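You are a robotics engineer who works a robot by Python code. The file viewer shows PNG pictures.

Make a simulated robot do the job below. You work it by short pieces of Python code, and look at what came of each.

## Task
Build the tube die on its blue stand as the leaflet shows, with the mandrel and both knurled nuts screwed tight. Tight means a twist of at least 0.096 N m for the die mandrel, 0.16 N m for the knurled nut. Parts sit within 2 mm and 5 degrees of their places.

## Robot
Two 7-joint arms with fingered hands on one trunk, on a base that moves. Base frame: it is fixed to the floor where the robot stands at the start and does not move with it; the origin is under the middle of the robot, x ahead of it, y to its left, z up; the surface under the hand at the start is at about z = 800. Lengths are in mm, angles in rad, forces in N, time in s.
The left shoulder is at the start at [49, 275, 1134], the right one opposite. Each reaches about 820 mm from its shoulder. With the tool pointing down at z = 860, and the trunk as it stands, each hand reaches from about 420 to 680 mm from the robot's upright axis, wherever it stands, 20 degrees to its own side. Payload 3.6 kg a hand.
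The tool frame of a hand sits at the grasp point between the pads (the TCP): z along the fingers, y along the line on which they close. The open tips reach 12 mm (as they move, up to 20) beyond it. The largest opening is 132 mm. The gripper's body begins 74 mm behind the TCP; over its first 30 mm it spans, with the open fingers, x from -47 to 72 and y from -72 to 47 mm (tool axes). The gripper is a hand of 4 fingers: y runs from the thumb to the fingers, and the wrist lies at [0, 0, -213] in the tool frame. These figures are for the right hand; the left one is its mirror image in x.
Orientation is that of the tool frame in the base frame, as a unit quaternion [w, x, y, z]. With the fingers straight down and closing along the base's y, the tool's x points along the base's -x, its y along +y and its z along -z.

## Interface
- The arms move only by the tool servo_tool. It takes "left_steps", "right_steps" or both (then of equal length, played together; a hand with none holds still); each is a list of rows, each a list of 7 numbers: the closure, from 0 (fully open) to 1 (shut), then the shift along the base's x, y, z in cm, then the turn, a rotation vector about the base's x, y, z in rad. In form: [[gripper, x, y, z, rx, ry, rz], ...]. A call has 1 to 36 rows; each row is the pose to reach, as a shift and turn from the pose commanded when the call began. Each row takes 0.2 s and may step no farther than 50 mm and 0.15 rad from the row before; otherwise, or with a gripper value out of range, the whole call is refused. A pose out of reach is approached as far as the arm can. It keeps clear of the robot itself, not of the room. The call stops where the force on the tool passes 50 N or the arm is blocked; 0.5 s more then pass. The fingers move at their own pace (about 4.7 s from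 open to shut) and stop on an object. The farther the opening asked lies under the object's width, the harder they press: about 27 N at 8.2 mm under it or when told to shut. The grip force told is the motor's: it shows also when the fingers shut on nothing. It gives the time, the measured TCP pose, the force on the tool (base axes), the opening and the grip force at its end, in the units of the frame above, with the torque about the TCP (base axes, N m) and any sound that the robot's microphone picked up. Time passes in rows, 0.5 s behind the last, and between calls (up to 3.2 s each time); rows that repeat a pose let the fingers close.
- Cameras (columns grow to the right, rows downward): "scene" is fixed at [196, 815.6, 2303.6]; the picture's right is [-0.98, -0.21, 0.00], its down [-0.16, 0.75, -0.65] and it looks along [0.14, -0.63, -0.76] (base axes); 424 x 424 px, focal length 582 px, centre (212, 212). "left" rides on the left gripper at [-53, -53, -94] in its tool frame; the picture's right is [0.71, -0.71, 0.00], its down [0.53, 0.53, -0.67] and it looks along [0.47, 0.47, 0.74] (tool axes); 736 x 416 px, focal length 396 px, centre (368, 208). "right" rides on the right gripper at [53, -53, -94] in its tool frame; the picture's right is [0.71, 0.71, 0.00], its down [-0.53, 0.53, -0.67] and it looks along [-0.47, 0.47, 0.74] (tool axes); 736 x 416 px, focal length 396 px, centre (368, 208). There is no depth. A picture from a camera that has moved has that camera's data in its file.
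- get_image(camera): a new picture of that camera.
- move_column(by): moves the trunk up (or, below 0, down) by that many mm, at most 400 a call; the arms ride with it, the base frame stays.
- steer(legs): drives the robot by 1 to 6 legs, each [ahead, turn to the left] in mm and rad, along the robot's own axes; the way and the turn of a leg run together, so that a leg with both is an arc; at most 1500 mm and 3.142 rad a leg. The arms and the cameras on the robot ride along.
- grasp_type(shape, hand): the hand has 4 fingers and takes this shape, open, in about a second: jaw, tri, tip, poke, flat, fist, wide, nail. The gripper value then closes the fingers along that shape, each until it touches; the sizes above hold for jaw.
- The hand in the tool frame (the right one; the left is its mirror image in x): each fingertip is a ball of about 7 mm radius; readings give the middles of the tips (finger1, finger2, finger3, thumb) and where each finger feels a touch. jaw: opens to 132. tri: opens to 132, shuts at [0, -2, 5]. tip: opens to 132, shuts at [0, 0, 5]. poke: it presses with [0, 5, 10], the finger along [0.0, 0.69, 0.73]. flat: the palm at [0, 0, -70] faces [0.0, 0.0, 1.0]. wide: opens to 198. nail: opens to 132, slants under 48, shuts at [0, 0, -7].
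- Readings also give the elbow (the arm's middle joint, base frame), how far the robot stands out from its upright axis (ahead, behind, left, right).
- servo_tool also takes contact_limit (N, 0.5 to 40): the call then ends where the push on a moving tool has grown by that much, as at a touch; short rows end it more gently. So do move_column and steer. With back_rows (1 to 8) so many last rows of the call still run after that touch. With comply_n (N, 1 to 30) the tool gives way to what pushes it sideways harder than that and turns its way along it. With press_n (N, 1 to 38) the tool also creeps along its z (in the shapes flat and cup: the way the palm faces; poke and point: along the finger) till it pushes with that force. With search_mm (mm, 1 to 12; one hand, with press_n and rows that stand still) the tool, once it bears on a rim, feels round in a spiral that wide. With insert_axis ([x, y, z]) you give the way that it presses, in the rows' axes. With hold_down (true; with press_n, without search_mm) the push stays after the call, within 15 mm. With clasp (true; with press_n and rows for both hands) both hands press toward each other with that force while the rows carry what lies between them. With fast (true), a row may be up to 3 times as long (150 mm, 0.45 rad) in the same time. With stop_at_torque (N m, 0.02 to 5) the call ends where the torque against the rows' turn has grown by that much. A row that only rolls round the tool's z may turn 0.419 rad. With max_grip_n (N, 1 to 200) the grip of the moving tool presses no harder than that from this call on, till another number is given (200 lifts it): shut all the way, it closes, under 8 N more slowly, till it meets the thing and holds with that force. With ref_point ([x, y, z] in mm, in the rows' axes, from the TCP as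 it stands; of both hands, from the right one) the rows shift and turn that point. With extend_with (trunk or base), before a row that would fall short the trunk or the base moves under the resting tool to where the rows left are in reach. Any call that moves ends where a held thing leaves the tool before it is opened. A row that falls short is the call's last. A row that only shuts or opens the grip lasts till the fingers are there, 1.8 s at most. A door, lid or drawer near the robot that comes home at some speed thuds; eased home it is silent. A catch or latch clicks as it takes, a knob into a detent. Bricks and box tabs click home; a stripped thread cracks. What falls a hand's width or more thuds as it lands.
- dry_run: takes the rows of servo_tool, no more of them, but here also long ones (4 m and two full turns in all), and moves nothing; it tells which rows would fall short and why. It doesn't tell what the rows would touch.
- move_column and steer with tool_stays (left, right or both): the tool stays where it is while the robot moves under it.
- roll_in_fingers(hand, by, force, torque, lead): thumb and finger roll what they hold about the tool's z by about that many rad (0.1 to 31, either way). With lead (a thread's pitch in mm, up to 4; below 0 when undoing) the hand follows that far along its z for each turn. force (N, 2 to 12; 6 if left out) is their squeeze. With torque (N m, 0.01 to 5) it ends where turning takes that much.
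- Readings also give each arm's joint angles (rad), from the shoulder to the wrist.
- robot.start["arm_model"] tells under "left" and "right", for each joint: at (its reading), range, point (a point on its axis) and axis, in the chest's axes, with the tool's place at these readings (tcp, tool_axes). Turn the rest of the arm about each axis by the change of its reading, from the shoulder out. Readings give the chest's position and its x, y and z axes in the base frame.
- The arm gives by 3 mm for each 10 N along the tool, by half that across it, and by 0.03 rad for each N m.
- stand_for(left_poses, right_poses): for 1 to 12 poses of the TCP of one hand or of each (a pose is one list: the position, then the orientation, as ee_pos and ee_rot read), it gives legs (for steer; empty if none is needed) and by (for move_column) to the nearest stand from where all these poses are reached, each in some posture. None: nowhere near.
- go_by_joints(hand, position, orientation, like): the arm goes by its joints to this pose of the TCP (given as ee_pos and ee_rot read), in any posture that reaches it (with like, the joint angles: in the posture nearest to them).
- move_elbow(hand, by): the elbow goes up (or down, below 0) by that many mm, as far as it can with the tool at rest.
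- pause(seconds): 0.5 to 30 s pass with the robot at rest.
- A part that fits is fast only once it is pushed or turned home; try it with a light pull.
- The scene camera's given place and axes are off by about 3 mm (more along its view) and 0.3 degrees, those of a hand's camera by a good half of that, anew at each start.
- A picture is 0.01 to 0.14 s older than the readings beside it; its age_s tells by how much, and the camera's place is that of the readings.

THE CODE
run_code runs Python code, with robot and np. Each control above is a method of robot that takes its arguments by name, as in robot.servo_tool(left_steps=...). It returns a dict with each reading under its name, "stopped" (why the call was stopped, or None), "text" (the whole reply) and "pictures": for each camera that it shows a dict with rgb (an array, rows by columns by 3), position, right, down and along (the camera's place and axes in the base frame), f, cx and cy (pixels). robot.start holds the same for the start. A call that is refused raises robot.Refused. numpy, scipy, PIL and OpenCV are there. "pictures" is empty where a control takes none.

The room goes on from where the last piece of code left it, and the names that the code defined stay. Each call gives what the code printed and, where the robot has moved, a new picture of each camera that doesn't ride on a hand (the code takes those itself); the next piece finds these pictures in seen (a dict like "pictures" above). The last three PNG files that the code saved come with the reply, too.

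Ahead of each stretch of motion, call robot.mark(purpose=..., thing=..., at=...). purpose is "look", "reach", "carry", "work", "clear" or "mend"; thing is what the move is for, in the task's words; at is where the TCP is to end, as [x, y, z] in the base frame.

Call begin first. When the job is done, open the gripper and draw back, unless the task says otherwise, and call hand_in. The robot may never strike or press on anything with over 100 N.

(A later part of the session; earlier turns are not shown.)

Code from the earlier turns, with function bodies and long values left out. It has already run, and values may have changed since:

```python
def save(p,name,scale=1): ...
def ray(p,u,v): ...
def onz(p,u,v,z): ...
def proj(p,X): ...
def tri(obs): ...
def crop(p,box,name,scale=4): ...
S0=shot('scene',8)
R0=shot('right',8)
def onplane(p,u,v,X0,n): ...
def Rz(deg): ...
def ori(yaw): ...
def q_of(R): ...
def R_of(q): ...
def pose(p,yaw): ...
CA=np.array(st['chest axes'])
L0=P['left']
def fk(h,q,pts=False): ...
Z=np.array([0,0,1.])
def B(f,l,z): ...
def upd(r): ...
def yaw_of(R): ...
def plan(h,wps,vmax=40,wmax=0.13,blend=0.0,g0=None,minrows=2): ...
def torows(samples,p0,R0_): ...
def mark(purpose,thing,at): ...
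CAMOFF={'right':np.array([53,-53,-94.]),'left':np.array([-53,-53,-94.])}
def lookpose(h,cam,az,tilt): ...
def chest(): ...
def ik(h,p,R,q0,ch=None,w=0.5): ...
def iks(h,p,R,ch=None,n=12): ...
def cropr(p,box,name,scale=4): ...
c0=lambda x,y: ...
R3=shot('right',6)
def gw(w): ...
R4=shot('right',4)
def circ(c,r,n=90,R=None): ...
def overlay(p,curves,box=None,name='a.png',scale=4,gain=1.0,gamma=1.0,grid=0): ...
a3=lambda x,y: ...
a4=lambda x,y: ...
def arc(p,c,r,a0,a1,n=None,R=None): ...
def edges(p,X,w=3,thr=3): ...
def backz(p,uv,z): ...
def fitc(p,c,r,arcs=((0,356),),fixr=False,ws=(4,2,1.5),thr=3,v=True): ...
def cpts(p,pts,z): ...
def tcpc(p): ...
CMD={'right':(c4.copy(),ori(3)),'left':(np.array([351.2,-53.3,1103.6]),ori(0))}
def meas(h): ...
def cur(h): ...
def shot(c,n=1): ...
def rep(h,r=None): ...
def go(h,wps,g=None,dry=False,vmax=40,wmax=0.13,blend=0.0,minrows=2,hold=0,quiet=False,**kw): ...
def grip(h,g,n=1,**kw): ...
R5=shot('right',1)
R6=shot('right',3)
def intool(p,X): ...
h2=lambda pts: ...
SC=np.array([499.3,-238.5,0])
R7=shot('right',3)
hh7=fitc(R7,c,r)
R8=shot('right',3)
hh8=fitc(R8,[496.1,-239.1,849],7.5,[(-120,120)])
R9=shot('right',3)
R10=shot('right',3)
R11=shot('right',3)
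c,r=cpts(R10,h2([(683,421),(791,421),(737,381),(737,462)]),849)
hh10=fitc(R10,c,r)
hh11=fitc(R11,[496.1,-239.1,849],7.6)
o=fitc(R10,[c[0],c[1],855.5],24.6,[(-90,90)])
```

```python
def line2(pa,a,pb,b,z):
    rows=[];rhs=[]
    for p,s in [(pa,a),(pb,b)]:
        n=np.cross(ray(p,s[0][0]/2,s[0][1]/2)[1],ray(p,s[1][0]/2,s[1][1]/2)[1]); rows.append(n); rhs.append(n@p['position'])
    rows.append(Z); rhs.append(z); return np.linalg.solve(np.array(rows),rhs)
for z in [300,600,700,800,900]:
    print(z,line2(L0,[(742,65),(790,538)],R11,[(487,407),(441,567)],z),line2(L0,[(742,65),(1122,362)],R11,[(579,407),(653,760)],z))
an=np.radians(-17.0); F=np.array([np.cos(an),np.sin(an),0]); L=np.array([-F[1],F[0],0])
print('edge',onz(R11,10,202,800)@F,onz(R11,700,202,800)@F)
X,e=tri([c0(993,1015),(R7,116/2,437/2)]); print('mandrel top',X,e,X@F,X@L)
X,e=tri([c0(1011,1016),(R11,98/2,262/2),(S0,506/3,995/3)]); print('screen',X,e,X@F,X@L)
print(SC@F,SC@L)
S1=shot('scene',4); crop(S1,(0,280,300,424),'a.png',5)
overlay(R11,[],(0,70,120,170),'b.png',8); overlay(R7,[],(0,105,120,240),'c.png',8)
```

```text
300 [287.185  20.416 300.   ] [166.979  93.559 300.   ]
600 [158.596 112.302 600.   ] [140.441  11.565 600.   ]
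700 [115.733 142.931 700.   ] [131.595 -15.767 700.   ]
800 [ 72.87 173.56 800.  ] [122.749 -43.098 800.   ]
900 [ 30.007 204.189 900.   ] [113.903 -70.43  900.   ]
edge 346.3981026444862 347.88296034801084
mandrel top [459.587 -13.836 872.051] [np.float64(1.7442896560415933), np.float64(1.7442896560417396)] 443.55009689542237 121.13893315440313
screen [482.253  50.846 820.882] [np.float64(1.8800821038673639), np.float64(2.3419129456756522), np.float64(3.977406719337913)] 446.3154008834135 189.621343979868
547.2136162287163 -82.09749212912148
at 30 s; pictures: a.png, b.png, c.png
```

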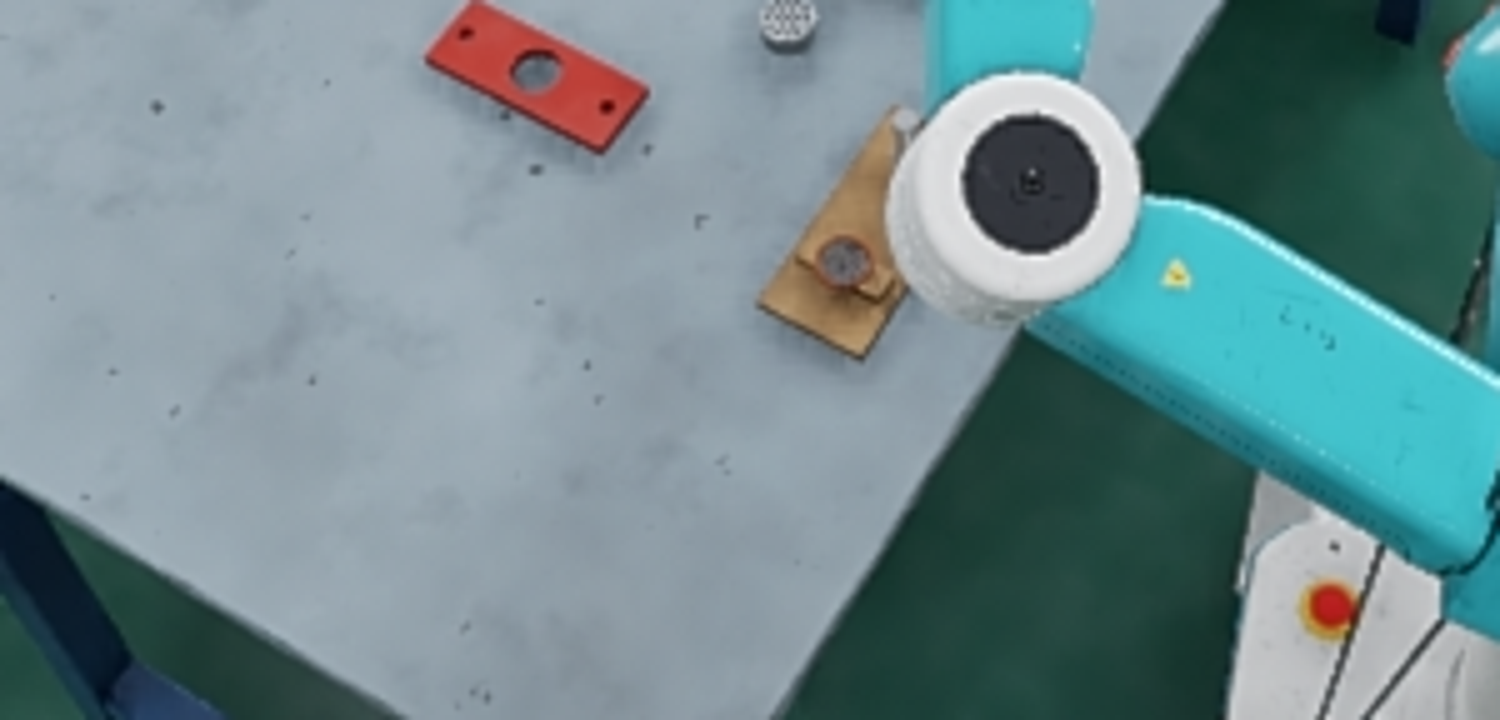

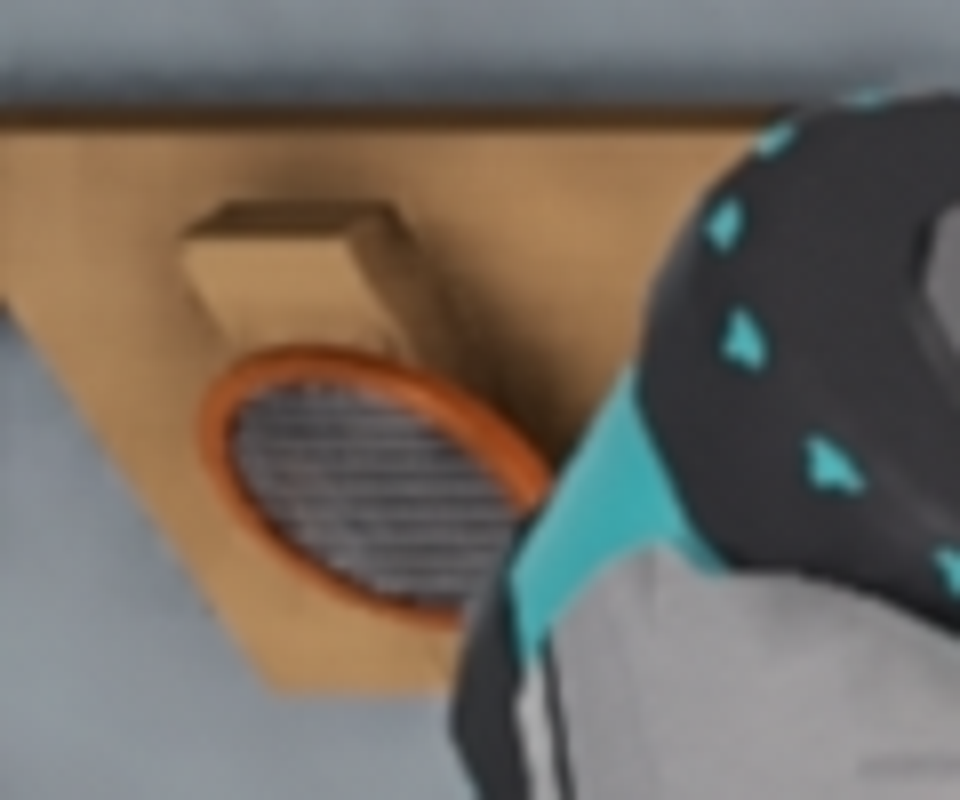

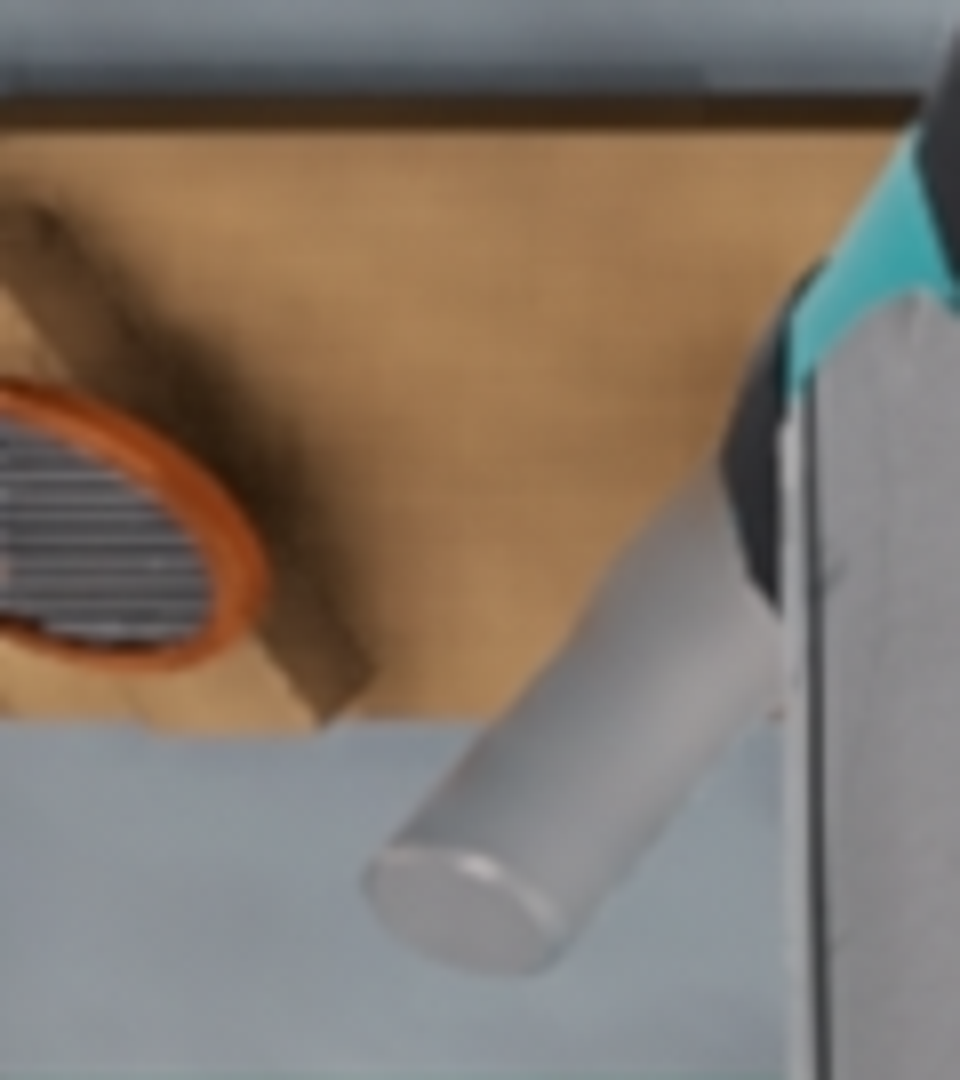

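```python
def chest_at(f,l,hd,dz):
    R=Rz(hd).as_matrix(); return B(f,l,0)+R@np.array([11.8,2.5,1108+dz]), (R@CA.T).T
LP=dict(screen=(446,190,826,28),mand=(444,121,870,28),mandup=(444,121,1000,28),red=(677,170,810,28),slow=(547,-82,865,28),shigh=(547,-82,1020,28))
RP=dict(spider=(752,-579,830,118),black=(458,-597,845,118),band=(489,-409,821,60),slow=(547,-82,880,118),shigh=(547,-82,1030,118))
ql=[1.8,0.9,-1.6,2.0,-1.2,1.3,0]; qr=[1.8,1.0,-1.7,1.6,-1.2,1.3,0.4]
for f,l,hd,dz in [(165,-140,-17,0),(165,-140,-17,100),(150,-170,-17,0),(150,-170,-17,100),(140,-200,-17,0),(150,-170,-10,0),(165,-100,-17,0)]:
    ch=chest_at(f,l,hd,dz); s=''
    for h,PP,q in [('left',LP,ql),('right',RP,qr)]:
        for k,v in PP.items():
            o=ik(h,B(*v[:3]),ori(v[3]),q,ch,w=3); s+=' %s:%.0f/%.2f/e%.1f'%(k,o[1],o[2],o[0][3])
        s+='\n     '
    print(f,l,hd,dz,'\n     ',s)
    def rel(v):
        p=Rz(-hd).apply(B(*v[:3])-B(f,l,dz))+[-1.6,-3.7,0]; return pose(p,v[3]-hd)
    print(robot.stand_for(left_poses=[rel(v) for v in LP.values()],right_poses=[rel(v) for v in RP.values()])['text'])
```

```text
165 -140 -17 0 
       screen:0/0.03/e2.5 mand:2/0.00/e2.5 mandup:0/0.00/e2.5 red:0/0.79/e1.5 slow:0/0.63/e1.9 shigh:0/0.66/e1.8
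      spider:0/0.70/e0.9 black:0/0.29/e2.2 band:0/0.17/e2.3 slow:0/0.68/e1.6 shigh:0/0.63/e1.5
     
legs: [[150.0, 0.0], [0.0, 0.524]]
by: 200.0
165 -140 -17 100 
       screen:0/0.21/e2.3 mand:0/0.09/e2.4 mandup:5/0.00/e2.5 red:0/0.90/e1.4 slow:0/0.74/e1.8 shigh:0/0.61/e1.9
      spider:0/0.60/e0.6 black:0/0.40/e2.1 band:0/0.34/e2.2 slow:0/0.58/e1.5 shigh:0/0.73/e1.6
     
legs: [[150.0, 0.0], [0.0, 0.524]]
by: 100.0
150 -170 -17 0 
       screen:0/0.11/e2.4 mand:0/0.02/e2.5 mandup:0/0.05/e2.5 red:0/0.78/e1.4 slow:0/0.62/e1.9 shigh:0/0.65/e1.9
      spider:0/0.69/e0.8 black:0/0.26/e2.3 band:0/0.23/e2.3 slow:0/0.58/e1.4 shigh:0/0.60/e1.3
     
legs: [[0.0, -0.464], [167.7, 0.0], [0.0, 0.726]]
by: 200.0
150 -170 -17 100 
       screen:0/0.28/e2.2 mand:0/0.14/e2.4 mandup:0/0.01/e2.5 red:0/0.90/e1.3 slow:0/0.72/e1.8 shigh:0/0.60/e1.9
      spider:0/0.49/e0.5 black:0/0.38/e2.1 band:0/0.40/e2.1 slow:0/0.48/e1.3 shigh:0/0.62/e1.4
     
legs: [[0.0, -0.464], [167.7, 0.0], [0.0, 0.726]]
by: 100.0
140 -200 -17 0 
       screen:0/0.19/e2.3 mand:0/0.07/e2.4 mandup:0/0.10/e2.4 red:0/0.78/e1.4 slow:0/0.60/e1.9 shigh:0/0.63/e1.9
      spider:0/0.68/e0.8 black:0/0.23/e2.3 band:0/0.29/e2.2 slow:0/0.47/e1.2 shigh:0/0.57/e1.1
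     
legs: [[0.0, -0.464], [167.7, 0.0], [0.0, 0.726]]
by: 200.0
150 -170 -10 0 
       screen:0/0.22/e2.3 mand:0/0.14/e2.4 mandup:0/0.17/e2.3 red:0/0.76/e1.2 slow:0/0.76/e1.8 shigh:0/0.65/e1.7
      spider:0/0.73/e1.1 black:0/0.18/e2.3 band:0/0.11/e2.4 slow:0/0.73/e1.5 shigh:0/0.62/e1.5
     
legs: [[150.0, 0.0], [0.0, 0.262]]
by: 200.0
165 -100 -17 0 
       screen:0/0.01/e2.5 mand:1/0.00/e2.5 mandup:0/0.02/e2.5 red:0/0.79/e1.5 slow:0/0.73/e1.8 shigh:0/0.66/e1.7
      spider:0/0.68/e0.8 black:0/0.39/e2.1 band:0/0.17/e2.3 slow:0/0.79/e1.7 shigh:0/0.64/e1.6
     
legs: [[0.0, -0.785], [212.1, 0.0], [0.0, 1.047]]
by: 200.0
at 30 s; pictures: scene
```

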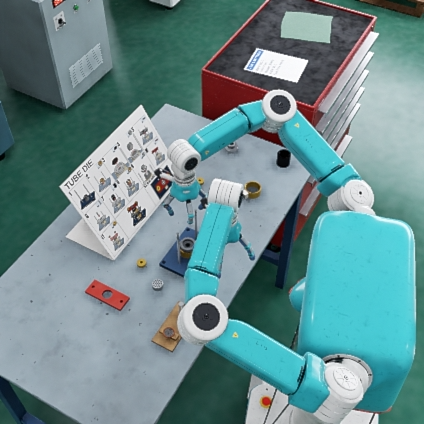

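```python
import time
t0=time.time()
for f,l,hd,dz in [(150,-170,-10,0),(150,-170,-17,0)]:
    def rel(v):
        p=Rz(-hd).apply(B(*v[:3])-B(f,l,dz))+[-1.6,-3.7,0]; return pose(p,v[3]-hd)
    for h,PP in [('left',LP),('right',RP)]:
        for k,v in PP.items():
            r=robot.stand_for(**{h+'_poses':[rel(v)]}); print(h,k,np.round(rel(v)[:3]),r.get('legs'),r.get('by'))
print(time.time()-t0)
```

```text
left screen [336. 318. 826.] [] 0.0
left mand [326. 249. 870.] [] 0.0
left mandup [ 326.  249. 1000.] [] 0.0
left red [563. 270. 810.] [[75.0, 0.0]] 0.0
left slow [403.  35. 865.] [] 0.0
left shigh [ 403.   35. 1020.] [] 0.0
right spider [ 546. -483.  830.] [[75.0, 0.0]] 0.0
right black [ 252. -465.  845.] [] 0.0
right band [ 306. -282.  821.] [] 0.0
right slow [403.  35. 880.] [] 0.0
right shigh [ 403.   35. 1030.] [] 200.0
left screen [294. 356. 826.] [] 0.0
left mand [292. 287. 870.] [] 0.0
left mandup [ 292.  287. 1000.] [] 0.0
left red [525. 336. 810.] [] -100.0
left slow [395.  84. 865.] [] 0.0
left shigh [ 395.   84. 1020.] [] 0.0
right spider [ 600. -413.  830.] [[75.0, 0.0]] -100.0
right black [ 306. -431.  845.] [] 0.0
right band [ 337. -243.  821.] [] 0.0
right slow [395.  84. 880.] [[75.0, 0.0]] 100.0
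right shigh [ 395.   84. 1030.] [[150.0, 0.0]] 0.0
6.789533376693726
at 30 s; pictures: scene
```

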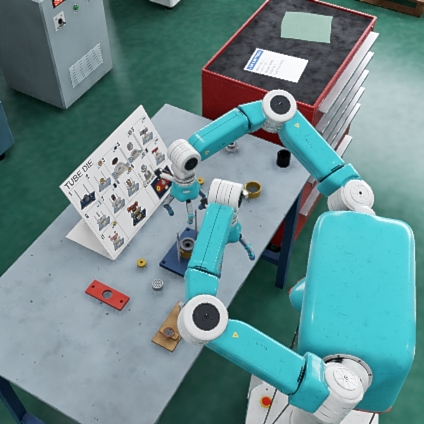

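```python
def dry2(lw,rw):
    n=max(len(lw),len(rw)); lw=lw+[lw[-1]]*(n-len(lw)); rw=rw+[rw[-1]]*(n-len(rw))
    r=robot.dry_run(left_steps=torows([(np.array(p,float),R,0.5) for p,R in lw],*cur('left')),right_steps=torows([(np.array(p,float),R,0.5) for p,R in rw],*cur('right')))
    print('\n'.join(x for x in r['text'].split('\n') if 'fingertips' not in x))
for f,l,hd,dz in [(150,-170,-10,0),(155,-140,-12,0),(150,-170,-17,0)]:
    def rel(*v):
        return (Rz(-hd).apply(B(*v[:3])-B(f,l,dz))+[-1.6,-3.7,0],ori(v[3]-hd))
    print(f,l,hd)
    lw=[([420,100,1080],ori(20)),rel(500,190,1000,28),rel(446,190,900,28),rel(446,190,826,28),rel(446,190,900,28),rel(520,20,1000,28),rel(547,-82,1010,28),rel(547,-82,865,28),rel(547,-82,1010,28),rel(460,100,930,28),rel(444,121,865,28),rel(460,100,930,28),rel(677,170,880,28),rel(677,170,810,28),rel(550,150,1000,28)]
    dry2(lw,[cur('right')])
    rw=[cur('right'),cur('right'),rel(752,-579,920,118),rel(752,-579,830,118),rel(752,-579,920,118),rel(560,-200,1030,118),rel(547,-82,1030,118),rel(547,-82,880,118),rel(547,-82,1030,118),rel(500,-400,1000,118),rel(458,-597,920,118),rel(458,-597,845,118),rel(489,-409,920,60),rel(489,-409,821,20)]
    dry2(lw[:2],rw)
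```

```text
150 -170 -10
every row is in reach
every row is in reach
155 -140 -12
every row is in reach
every row is in reach
150 -170 -17
every row is in reach
every row is in reach
at 30 s; pictures: scene
```

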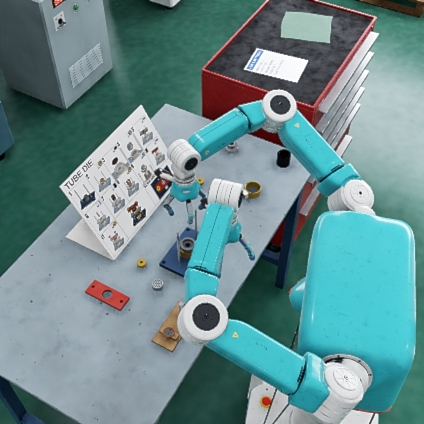

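```python
fl=lambda X:np.array([X@F,X@L,X[2]])
print('castor',fl(onz(S1,820/3,745/3,30)))
for z in [700,800,850,900,1000]: print(z,fl(onz(S1,945/3,322/3,z)),fl(onz(S1,610/3,210/3,z)))
print('leg',fl(onz(S1,838/3,862/3,0)))
print('stool',fl(onz(L0,580/2,582/2,0)),fl(onz(L0,660/2,635/2,0)))
print('pallet',fl(onz(R11,1290/2,580/2,0)))
crop(S1,(180,0,424,300),'a.png',4)
```

```text
castor [ 512.23  -785.033   30.   ]
700 [  510.223 -1069.132   700.   ] [ 1054.54  -1065.502   700.   ]
800 [ 475.224 -950.249  800.   ] [ 985.598 -946.846  800.   ]
850 [ 457.724 -890.808  850.   ] [ 951.126 -887.518  850.   ]
900 [ 440.225 -831.367  900.   ] [ 916.655 -828.189  900.   ]
1000 [ 405.226 -712.484 1000.   ] [ 847.712 -709.533 1000.   ]
leg [ 398.383 -614.749    0.   ]
stool [-845.452 1131.047    0.   ] [-1142.372  1079.32      0.   ]
pallet [ -890.801 -1367.539     0.   ]
at 30 s; pictures: a.png
```

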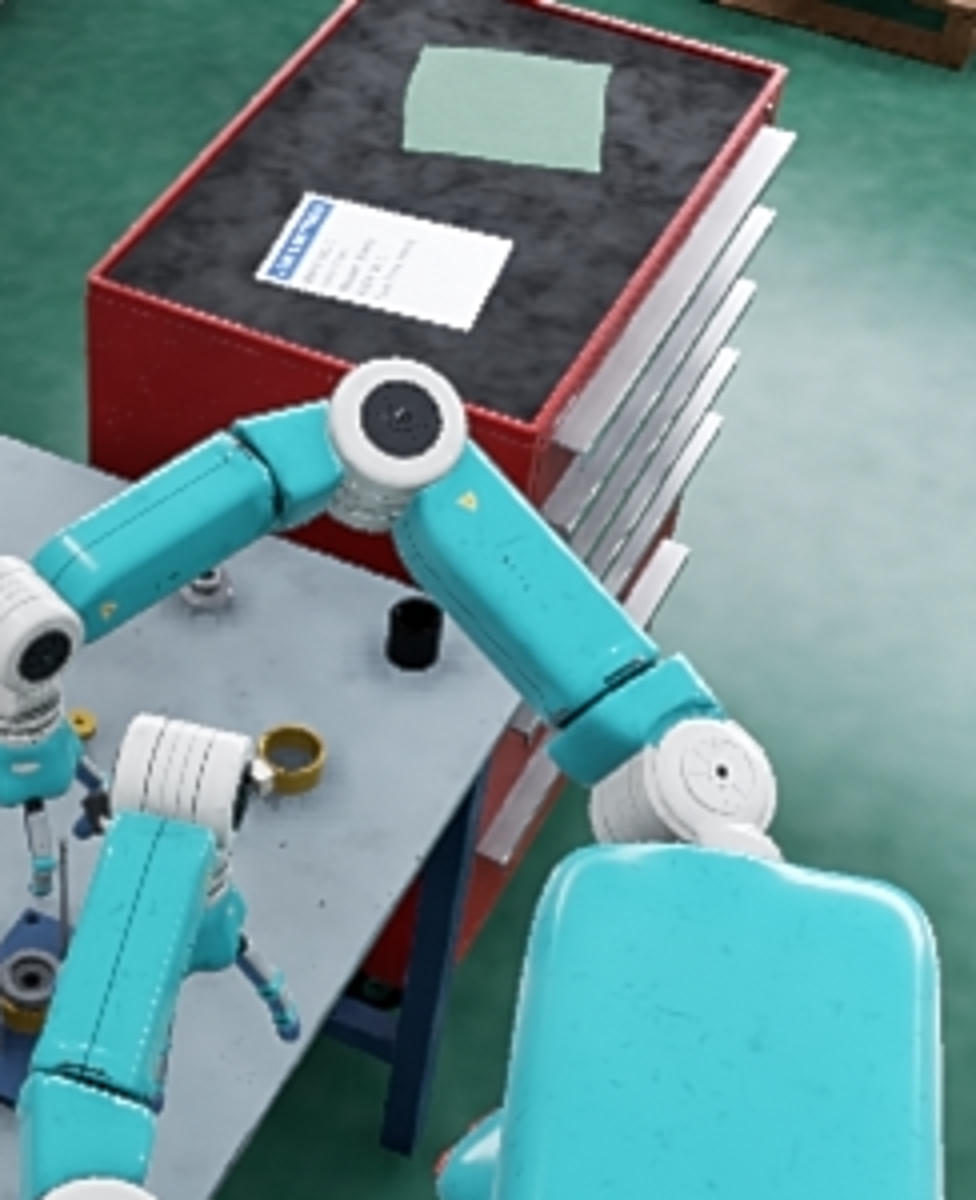

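```python
tg=B(152,-150,0)-np.array([-1.6,-3.7,0]); a=np.arctan2(tg[1],tg[0]); print(tg,np.degrees(a))
mark('reach','screen pack',B(446,190,828))
r=upd(robot.steer(legs=[[0,float(a)],[float(np.linalg.norm(tg)),0],[0,float(np.radians(-11)-a)]]))
print(r['text'])
def resync(h):
    p=robot.get_image(camera=h)['pictures'][h]; m,R=meas(h)
    c=(m+p['position']-R.apply(CAMOFF[h]))/2; CMD[h]=(c,ori(yaw_of(R)))
resync('left');resync('right')
R12=shot('right',3);L1=shot('left',3);S2=shot('scene',4)
save(R12,'a.png',2);save(L1,'b.png',2);save(S2,'c.png',3)
```

```text
[ 103.103 -184.186    0.   ] -60.761052443729675
clock: 36.5
left_ee_pos: [434.2, -307.3, 1104.1]
left_ee_rot: [-0.001, 0.102, 0.995, -0.001]
left_ft_force: [-0.3, 0.0, 0.0]
left_wrist_torque: [0.02, 0.01, -0.02]
left_opening: 131.8
left_grasp_force: 0.1
left_shape: jaw
left_fingertips: [[-73.2, 0.5, 5.3], [0.3, 73.0, 5.1], [73.8, 0.2, 4.7], [-1.2, -72.6, 4.9]]
left_joint angles: [1.927, 0.33, -1.004, 1.485, -1.279, 1.845, 0.073]
left_elbow: [480.4, -37.7, 1232.9]
right_ee_pos: [542.4, -519.2, 1019.7]
right_ee_rot: [0.001, 0.801, -0.598, -0.003]
right_ft_force: [0.1, 0.9, 0.5]
right_wrist_torque: [-0.02, 0.0, 0.0]
right_opening: 71.4
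right_grasp_force: 0.0
right_shape: jaw
right_fingertips: [[41.1, 0.4, 5.5], [-0.1, 43.0, 5.8], [-43.1, 0.0, 5.4], [0.0, -41.7, 5.3]]
right_joint angles: [1.962, 1.058, -1.733, 1.59, -1.112, 1.426, 0.335]
right_elbow: [291.7, -668.1, 1263.0]
trunk travel left (down, up): [-384.0, 292.0]
robot x, y, heading: [100.5, -184.4, -0.205]
stands out: [602.0, 261.0, 345.0, 510.0]
chest position: [111.8, -186.0, 1106.4]
chest axes: [[0.9784, -0.2015, -0.0465], [0.2017, 0.9794, 0.0], [0.0455, -0.0094, 0.9989]]
at 37 s; pictures: scene, a.png, b.png, c.png
```

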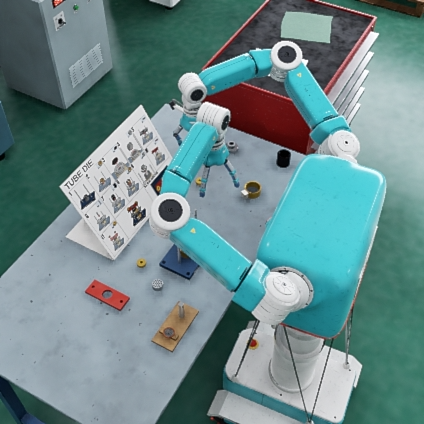

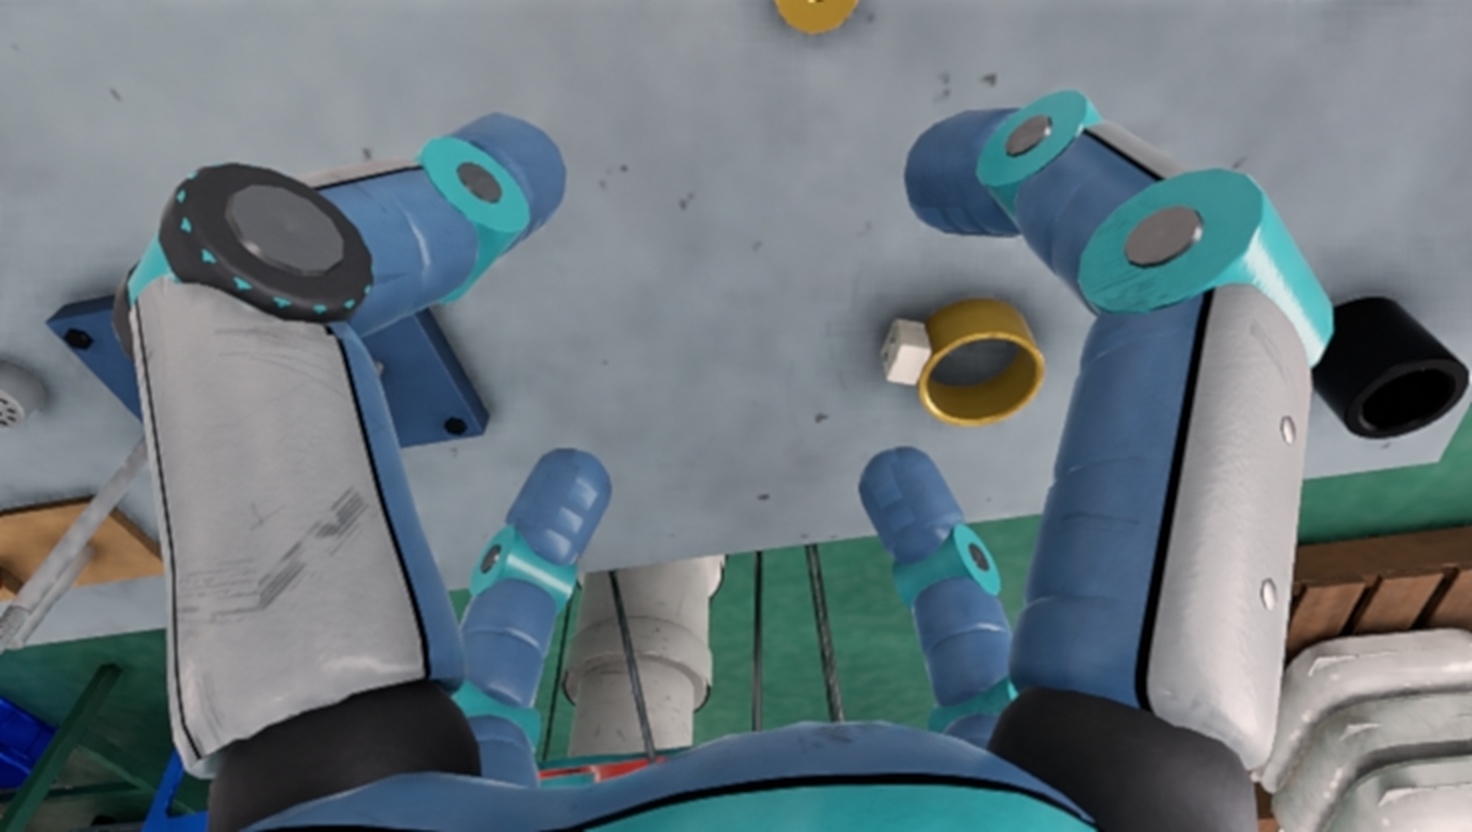

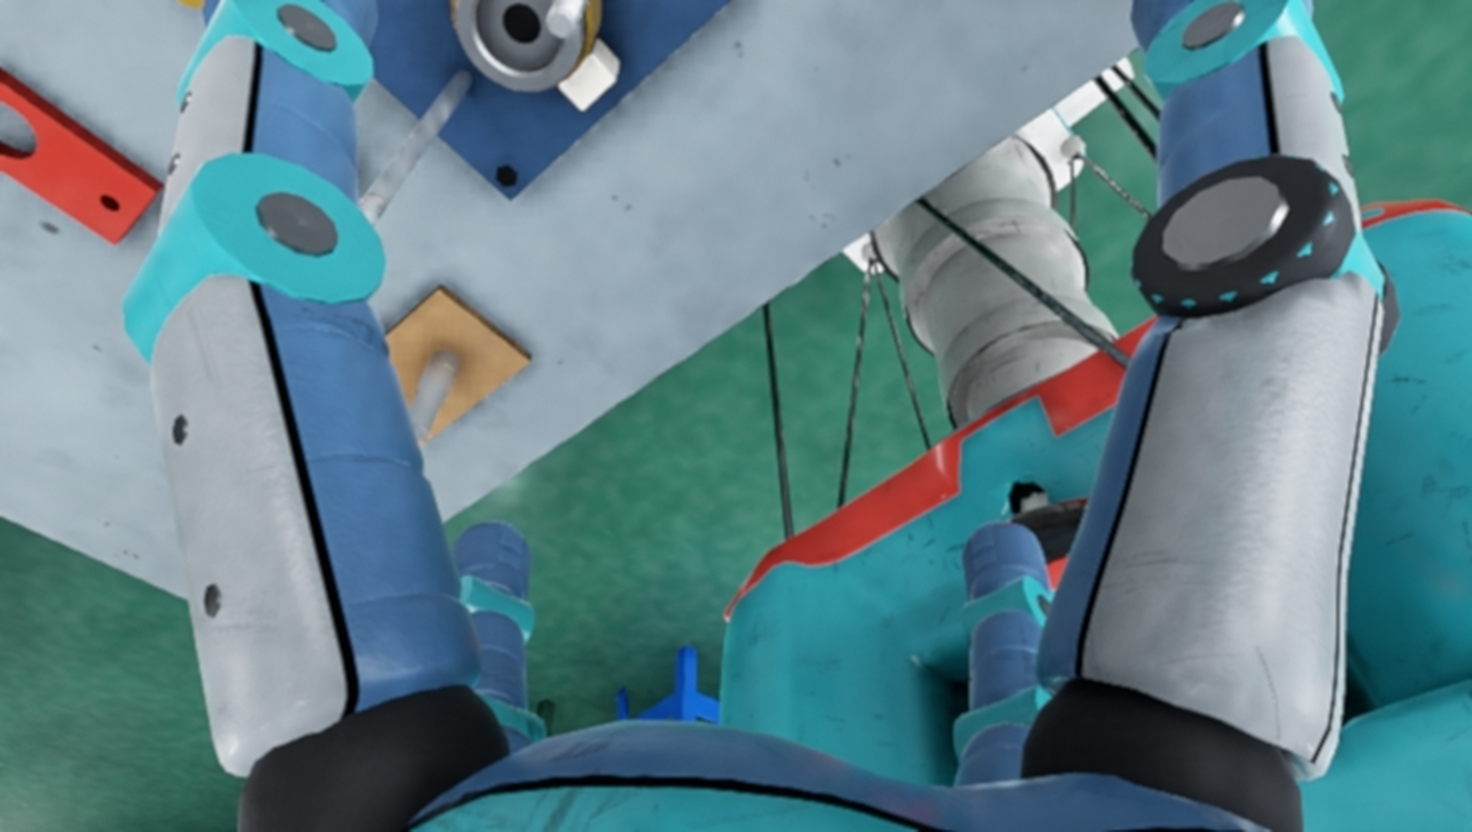

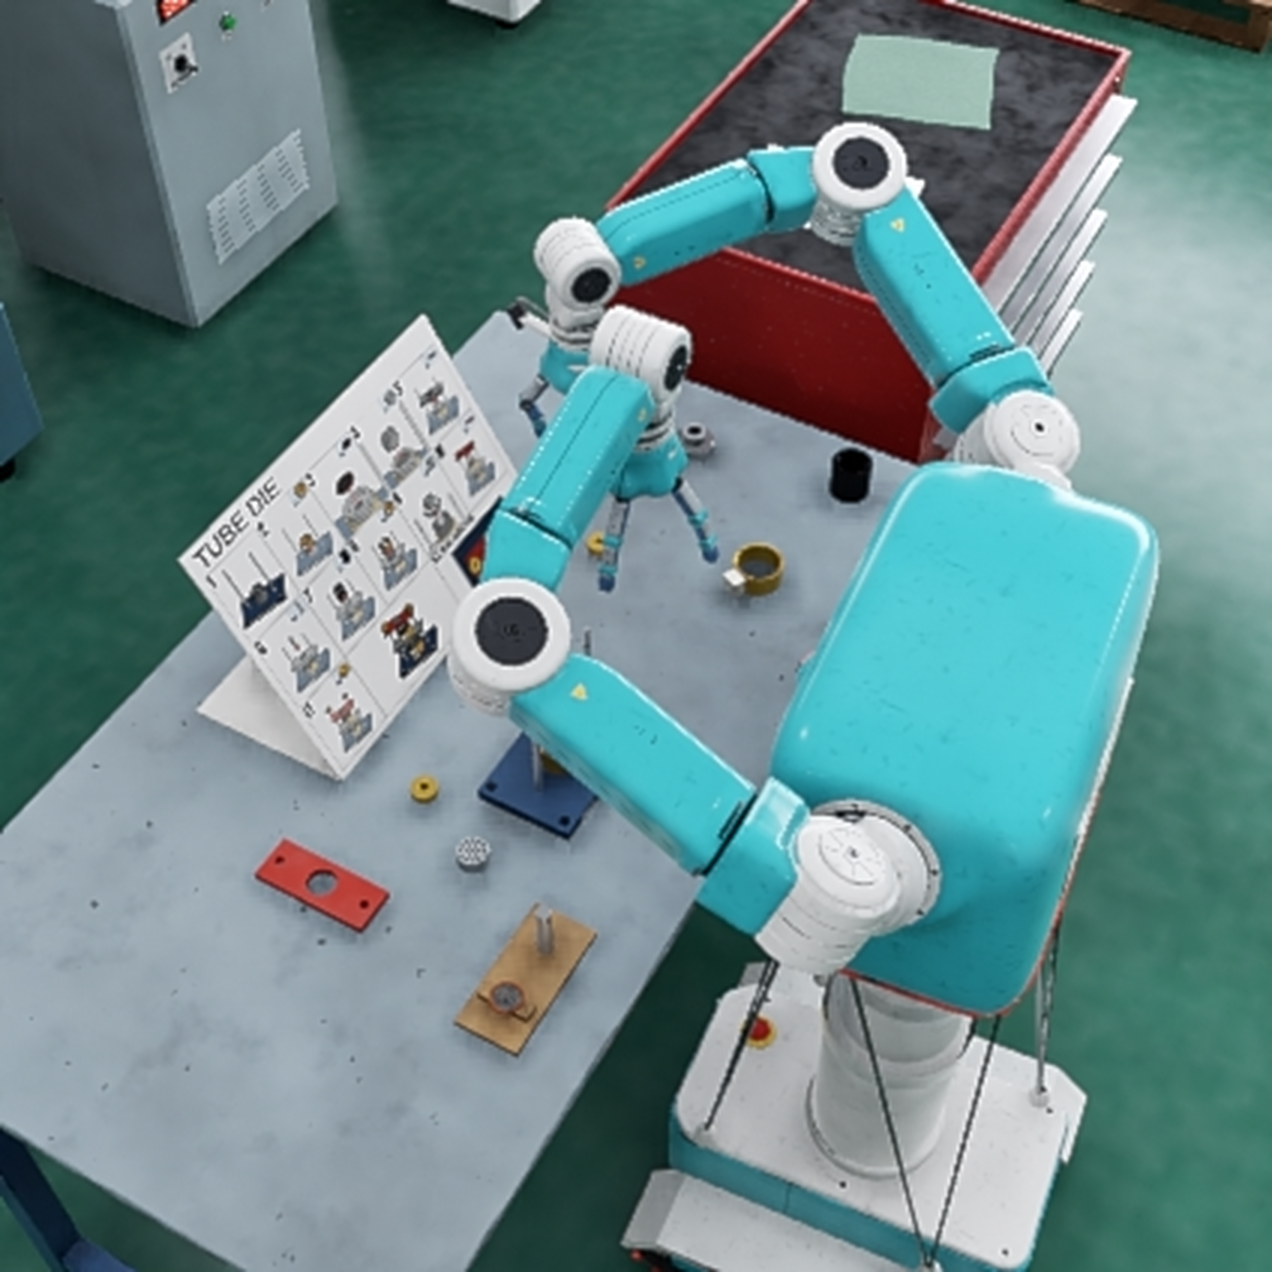

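```python
scr=np.array([483.3,50.6,0])
wps=[([475,-60,1060],ori(15)),(scr+[0,0,960],ori(28)),(scr+[0,0,900],ori(28))]
go('left',wps,dry=True,blend=1)
go('left',wps,g=gw(52),blend=1)
L2=shot('left',3); save(L2,'a.png',2)
```

```text
14 every row is in reach
left stop: None | cmd [483.3  50.6 900. ] pos [482.7  50.2 902.1] yaw 27.9 zaxis [ 0.002  0.    -1.   ] F [-0.7, -0.6, 0.2] T [-0.03, -0.01, -0.01] open 50.9 grip 0.0 q [ 1.24  1.5  -1.2   2.38 -1.54  1.4   0.29] t 40.3
    > left joints allow a turn about the tool's z of: [3.142, -2.618]
at 40 s; pictures: scene, a.png
```

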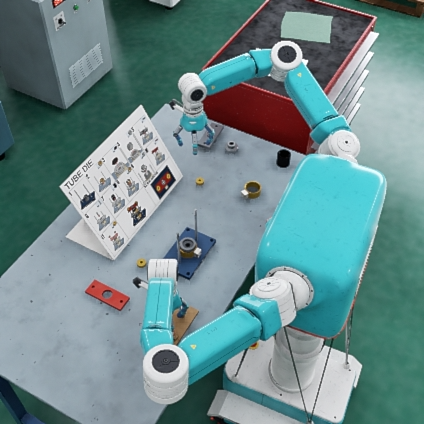

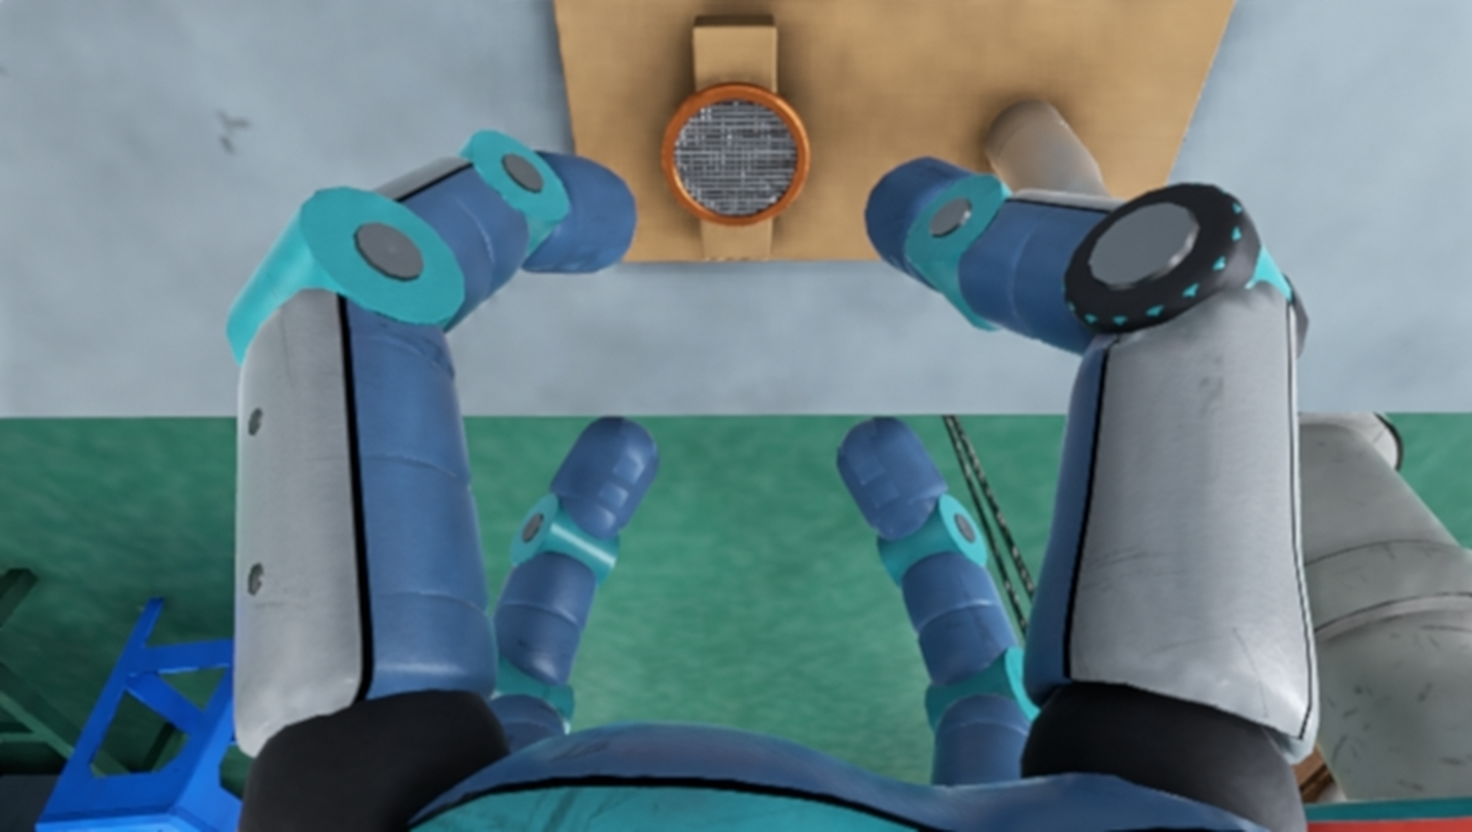

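```python
s2=np.sqrt(.5)
CAMTRUE={'right':CAMOFF['right']-2.2*np.array([-s2,s2,0])-0.2*np.array([s2,s2,0]),
         'left':CAMOFF['left']-2.2*np.array([s2,s2,0])-2.1*np.array([s2,-s2,0])+np.array([.47,.47,.74])}
def fixcam(p): p['position']=p['cmd']+p['R'].apply(CAMTRUE[p['hand']]); return p
_shot=shot
def shot(c,n=1):
    p=_shot(c,n)
    return fixcam(p) if c!='scene' else p
for p in [R0,R3,R4,R5,R6,R7,R8,R9,R10,R11,R12,L1,L2]: fixcam(p)
def height(p,bot,top,z0):
    X=onz(p,*bot,z0); zs=np.arange(0,120,0.05); e=np.linalg.norm(proj(p,X+np.outer(zs,Z))-np.array(top),axis=1); return z0+zs[e.argmin()],e.min()
print('board',height(R10,(34,246.5),(26.5,256.5),800))
print('rib',height(R11,(397/8,70+203/8),(343/8,70+238/8),808),height(R7,(378/8,105+672/8),(322/8,105+730/8),808))
c,r=cpts(L2,h2([(673,157),(798,157),(735,99),(735,217)]),822); mi=fitc(L2,c,r,ws=(1.5,1))
mo=fitc(L2,c,15.8,[(-100,100)],ws=(1.5,1))
c,r=cpts(R11,[(x/8,70+y/8) for x,y in [(230,435),(310,385),(420,410),(500,490),(440,603),(300,545)]],822); m2=fitc(R11,c,r,[(-170,20)],ws=(1,))
print(c,r,tri([(L2,*proj(L2,mi[0])),(R11,*proj(R11,c))]))
print('hole by left',fitc(L1,onz(L1,521/2,22/2,848.5),7.6))
overlay(L2,[circ(*mi),circ(*mo)],(310,0,430,135),'a.png',8); overlay(R10,[],(0,230,100,345),'b.png',8)
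```

```text
board (np.float64(806.1), np.float64(0.7094305452707099))
rib (np.float64(816.6), np.float64(0.6924961762700236)) (np.float64(817.25), np.float64(0.07948743550908384))
  circle [484.159  52.618 822.   ] r 13.58 n 65 mad 0.09
  circle [483.923  52.998 822.   ] r 16.12 n 44 mad 0.06
  circle [482.814  50.072 822.   ] r 12.94 n 28 mad 0.13
[482.499  49.928 822.   ] 13.430263490503798 (array([482.076,  53.17 , 818.67 ]), [np.float64(0.6281989644579647), np.float64(0.6281989644579753)])
  circle [ 496.363 -240.168  848.5  ] r 7.44 n 89 mad 0.03
hole by left (array([ 496.363, -240.168,  848.5  ]), np.float64(7.437656569561283))
at 40 s; pictures: a.png, b.png
```

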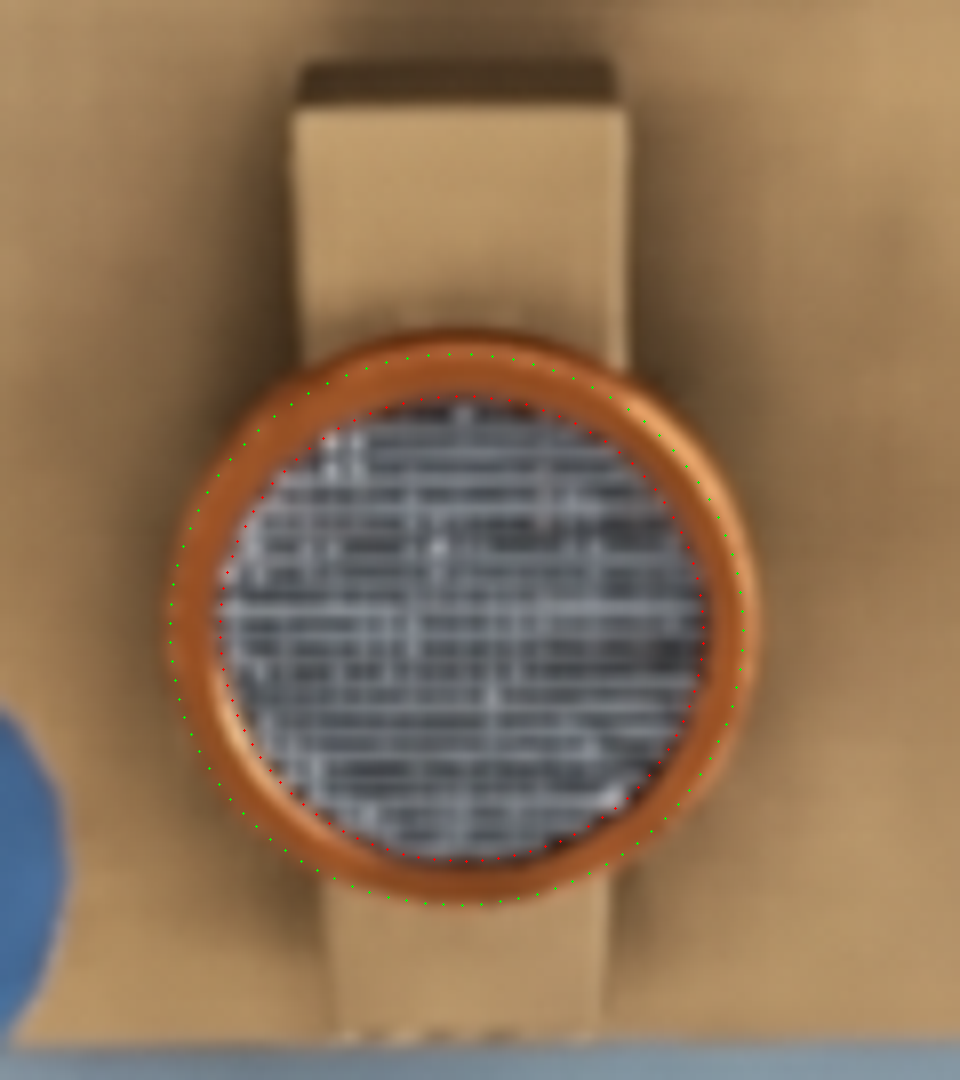

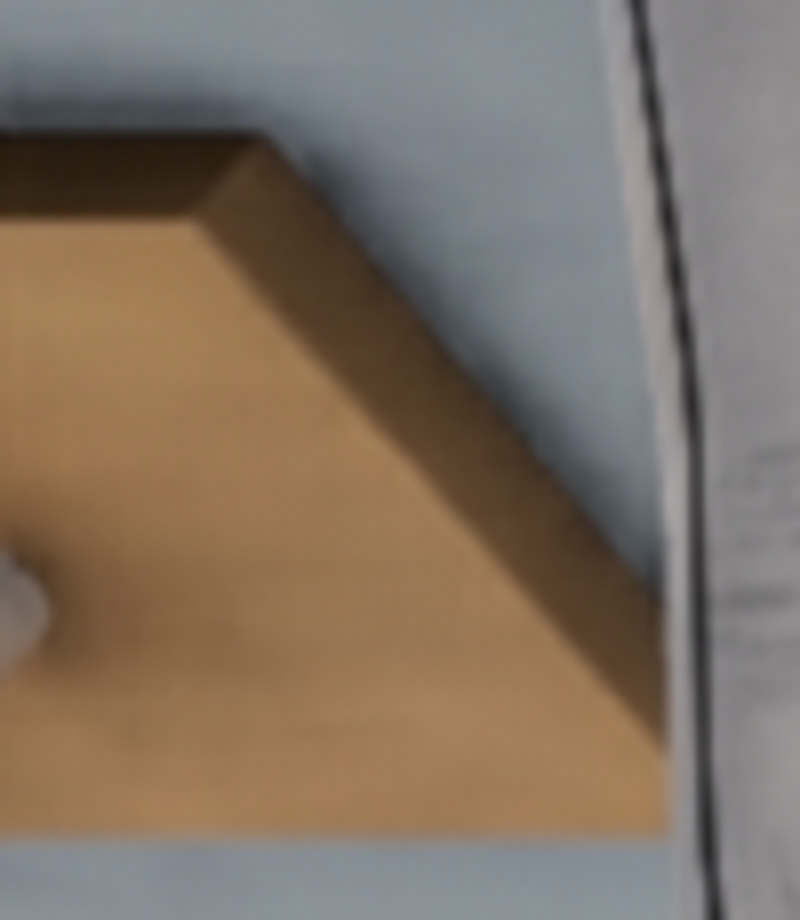

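```python
c2_,r2_=fitc(L2,onz(L2,*proj(L2,mi[0]),818),13.8,ws=(1,))
go('left',[([c2_[0],c2_[1],838],None)],g=gw(44),vmax=25)
L3=shot('left',3); print(L3['pos0']-L3['R'].apply(CAMOFF['left'])-L3['cmd'],L2['pos0']-L2['R'].apply(CAMOFF['left'])-L2['cmd'])
def chan(p,f):
    q=dict(p); a=f(p['rgb']); q['rgb']=np.stack([a]*3,-1); return q
redness=lambda a:200*(a[...,0]-a[...,1])/(a[...,0]+a[...,1]+10)
res=[]
for p in [L2,L3]:
    q=chan(p,redness)
    res.append((fitc(q,c2_,r2_,[(100,260)],ws=(3,1.5)),fitc(q,c2_,16.6,[(-90,90)],ws=(3,1.5)),fitc(q,c2_-[0,0,2],16.6,[(90,270)],ws=(3,1.5))))
for k in range(3):
    ra,rb=res[0][k][1],res[1][k][1]; z=res[0][k][0][2]; ha,hb=L2['position'][2]-z,L3['position'][2]-z
    dz=(ra-rb)/(ra/ha-rb/hb); print('z by size',z+dz,'r',ra*(1-dz/ha),tri([(L2,*proj(L2,res[0][k][0])),(L3,*proj(L3,res[1][k][0]))]))
overlay(L3,[circ(*x) for x in res[1]],(250,40,500,260),'a.png',5)
```

```text
circle [482.515  53.155 818.   ] r 13.83 n 71 mad 0.08
left stop: None | cmd [482.5  53.2 838. ] pos [481.6  51.8 839.3] yaw 27.9 zaxis [ 0.  0. -1.] F [0.1, 0.4, 0.3] T [0.01, 0.0, 0.0] open 43.9 grip 0.1 q [ 1.1   1.43 -1.27  2.36 -1.74  1.32  0.31] t 41.7
    > left joints allow a turn about the tool's z of: [3.316, -2.618]
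[-1.247 -1.088  0.6  ] [-1.349 -0.588  2.272]
  circle [481.875  53.478 818.   ] r 14.22 n 40 mad 0.11
  circle [482.58   53.437 818.   ] r 16.78 n 45 mad 0.08
  circle [482.861  53.589 816.   ] r 16.65 n 39 mad 0.17
  circle [482.574  53.69  818.   ] r 13.70 n 39 mad 0.11
  circle [480.864  53.421 818.   ] r 15.40 n 39 mad 0.14
  circle [483.232  53.649 816.   ] r 16.29 n 24 mad 0.09
z by size 804.8137632232912 r 15.291909050068403 (array([480.735,  54.038, 815.224]), [np.float64(0.1847133775448646), np.float64(0.18471337754480077)])
z by size 783.7401208505578 r 20.057043122914664 (array([485.445,  52.357, 824.831]), [np.float64(0.1794029436287653), np.float64(0.17940294362873244)])
z by size 808.3801649466199 r 17.36253758569004 (array([482.229,  53.876, 814.434]), [np.float64(0.07257271159321131), np.float64(0.07257271159317824)])
at 42 s; pictures: scene, a.png
```

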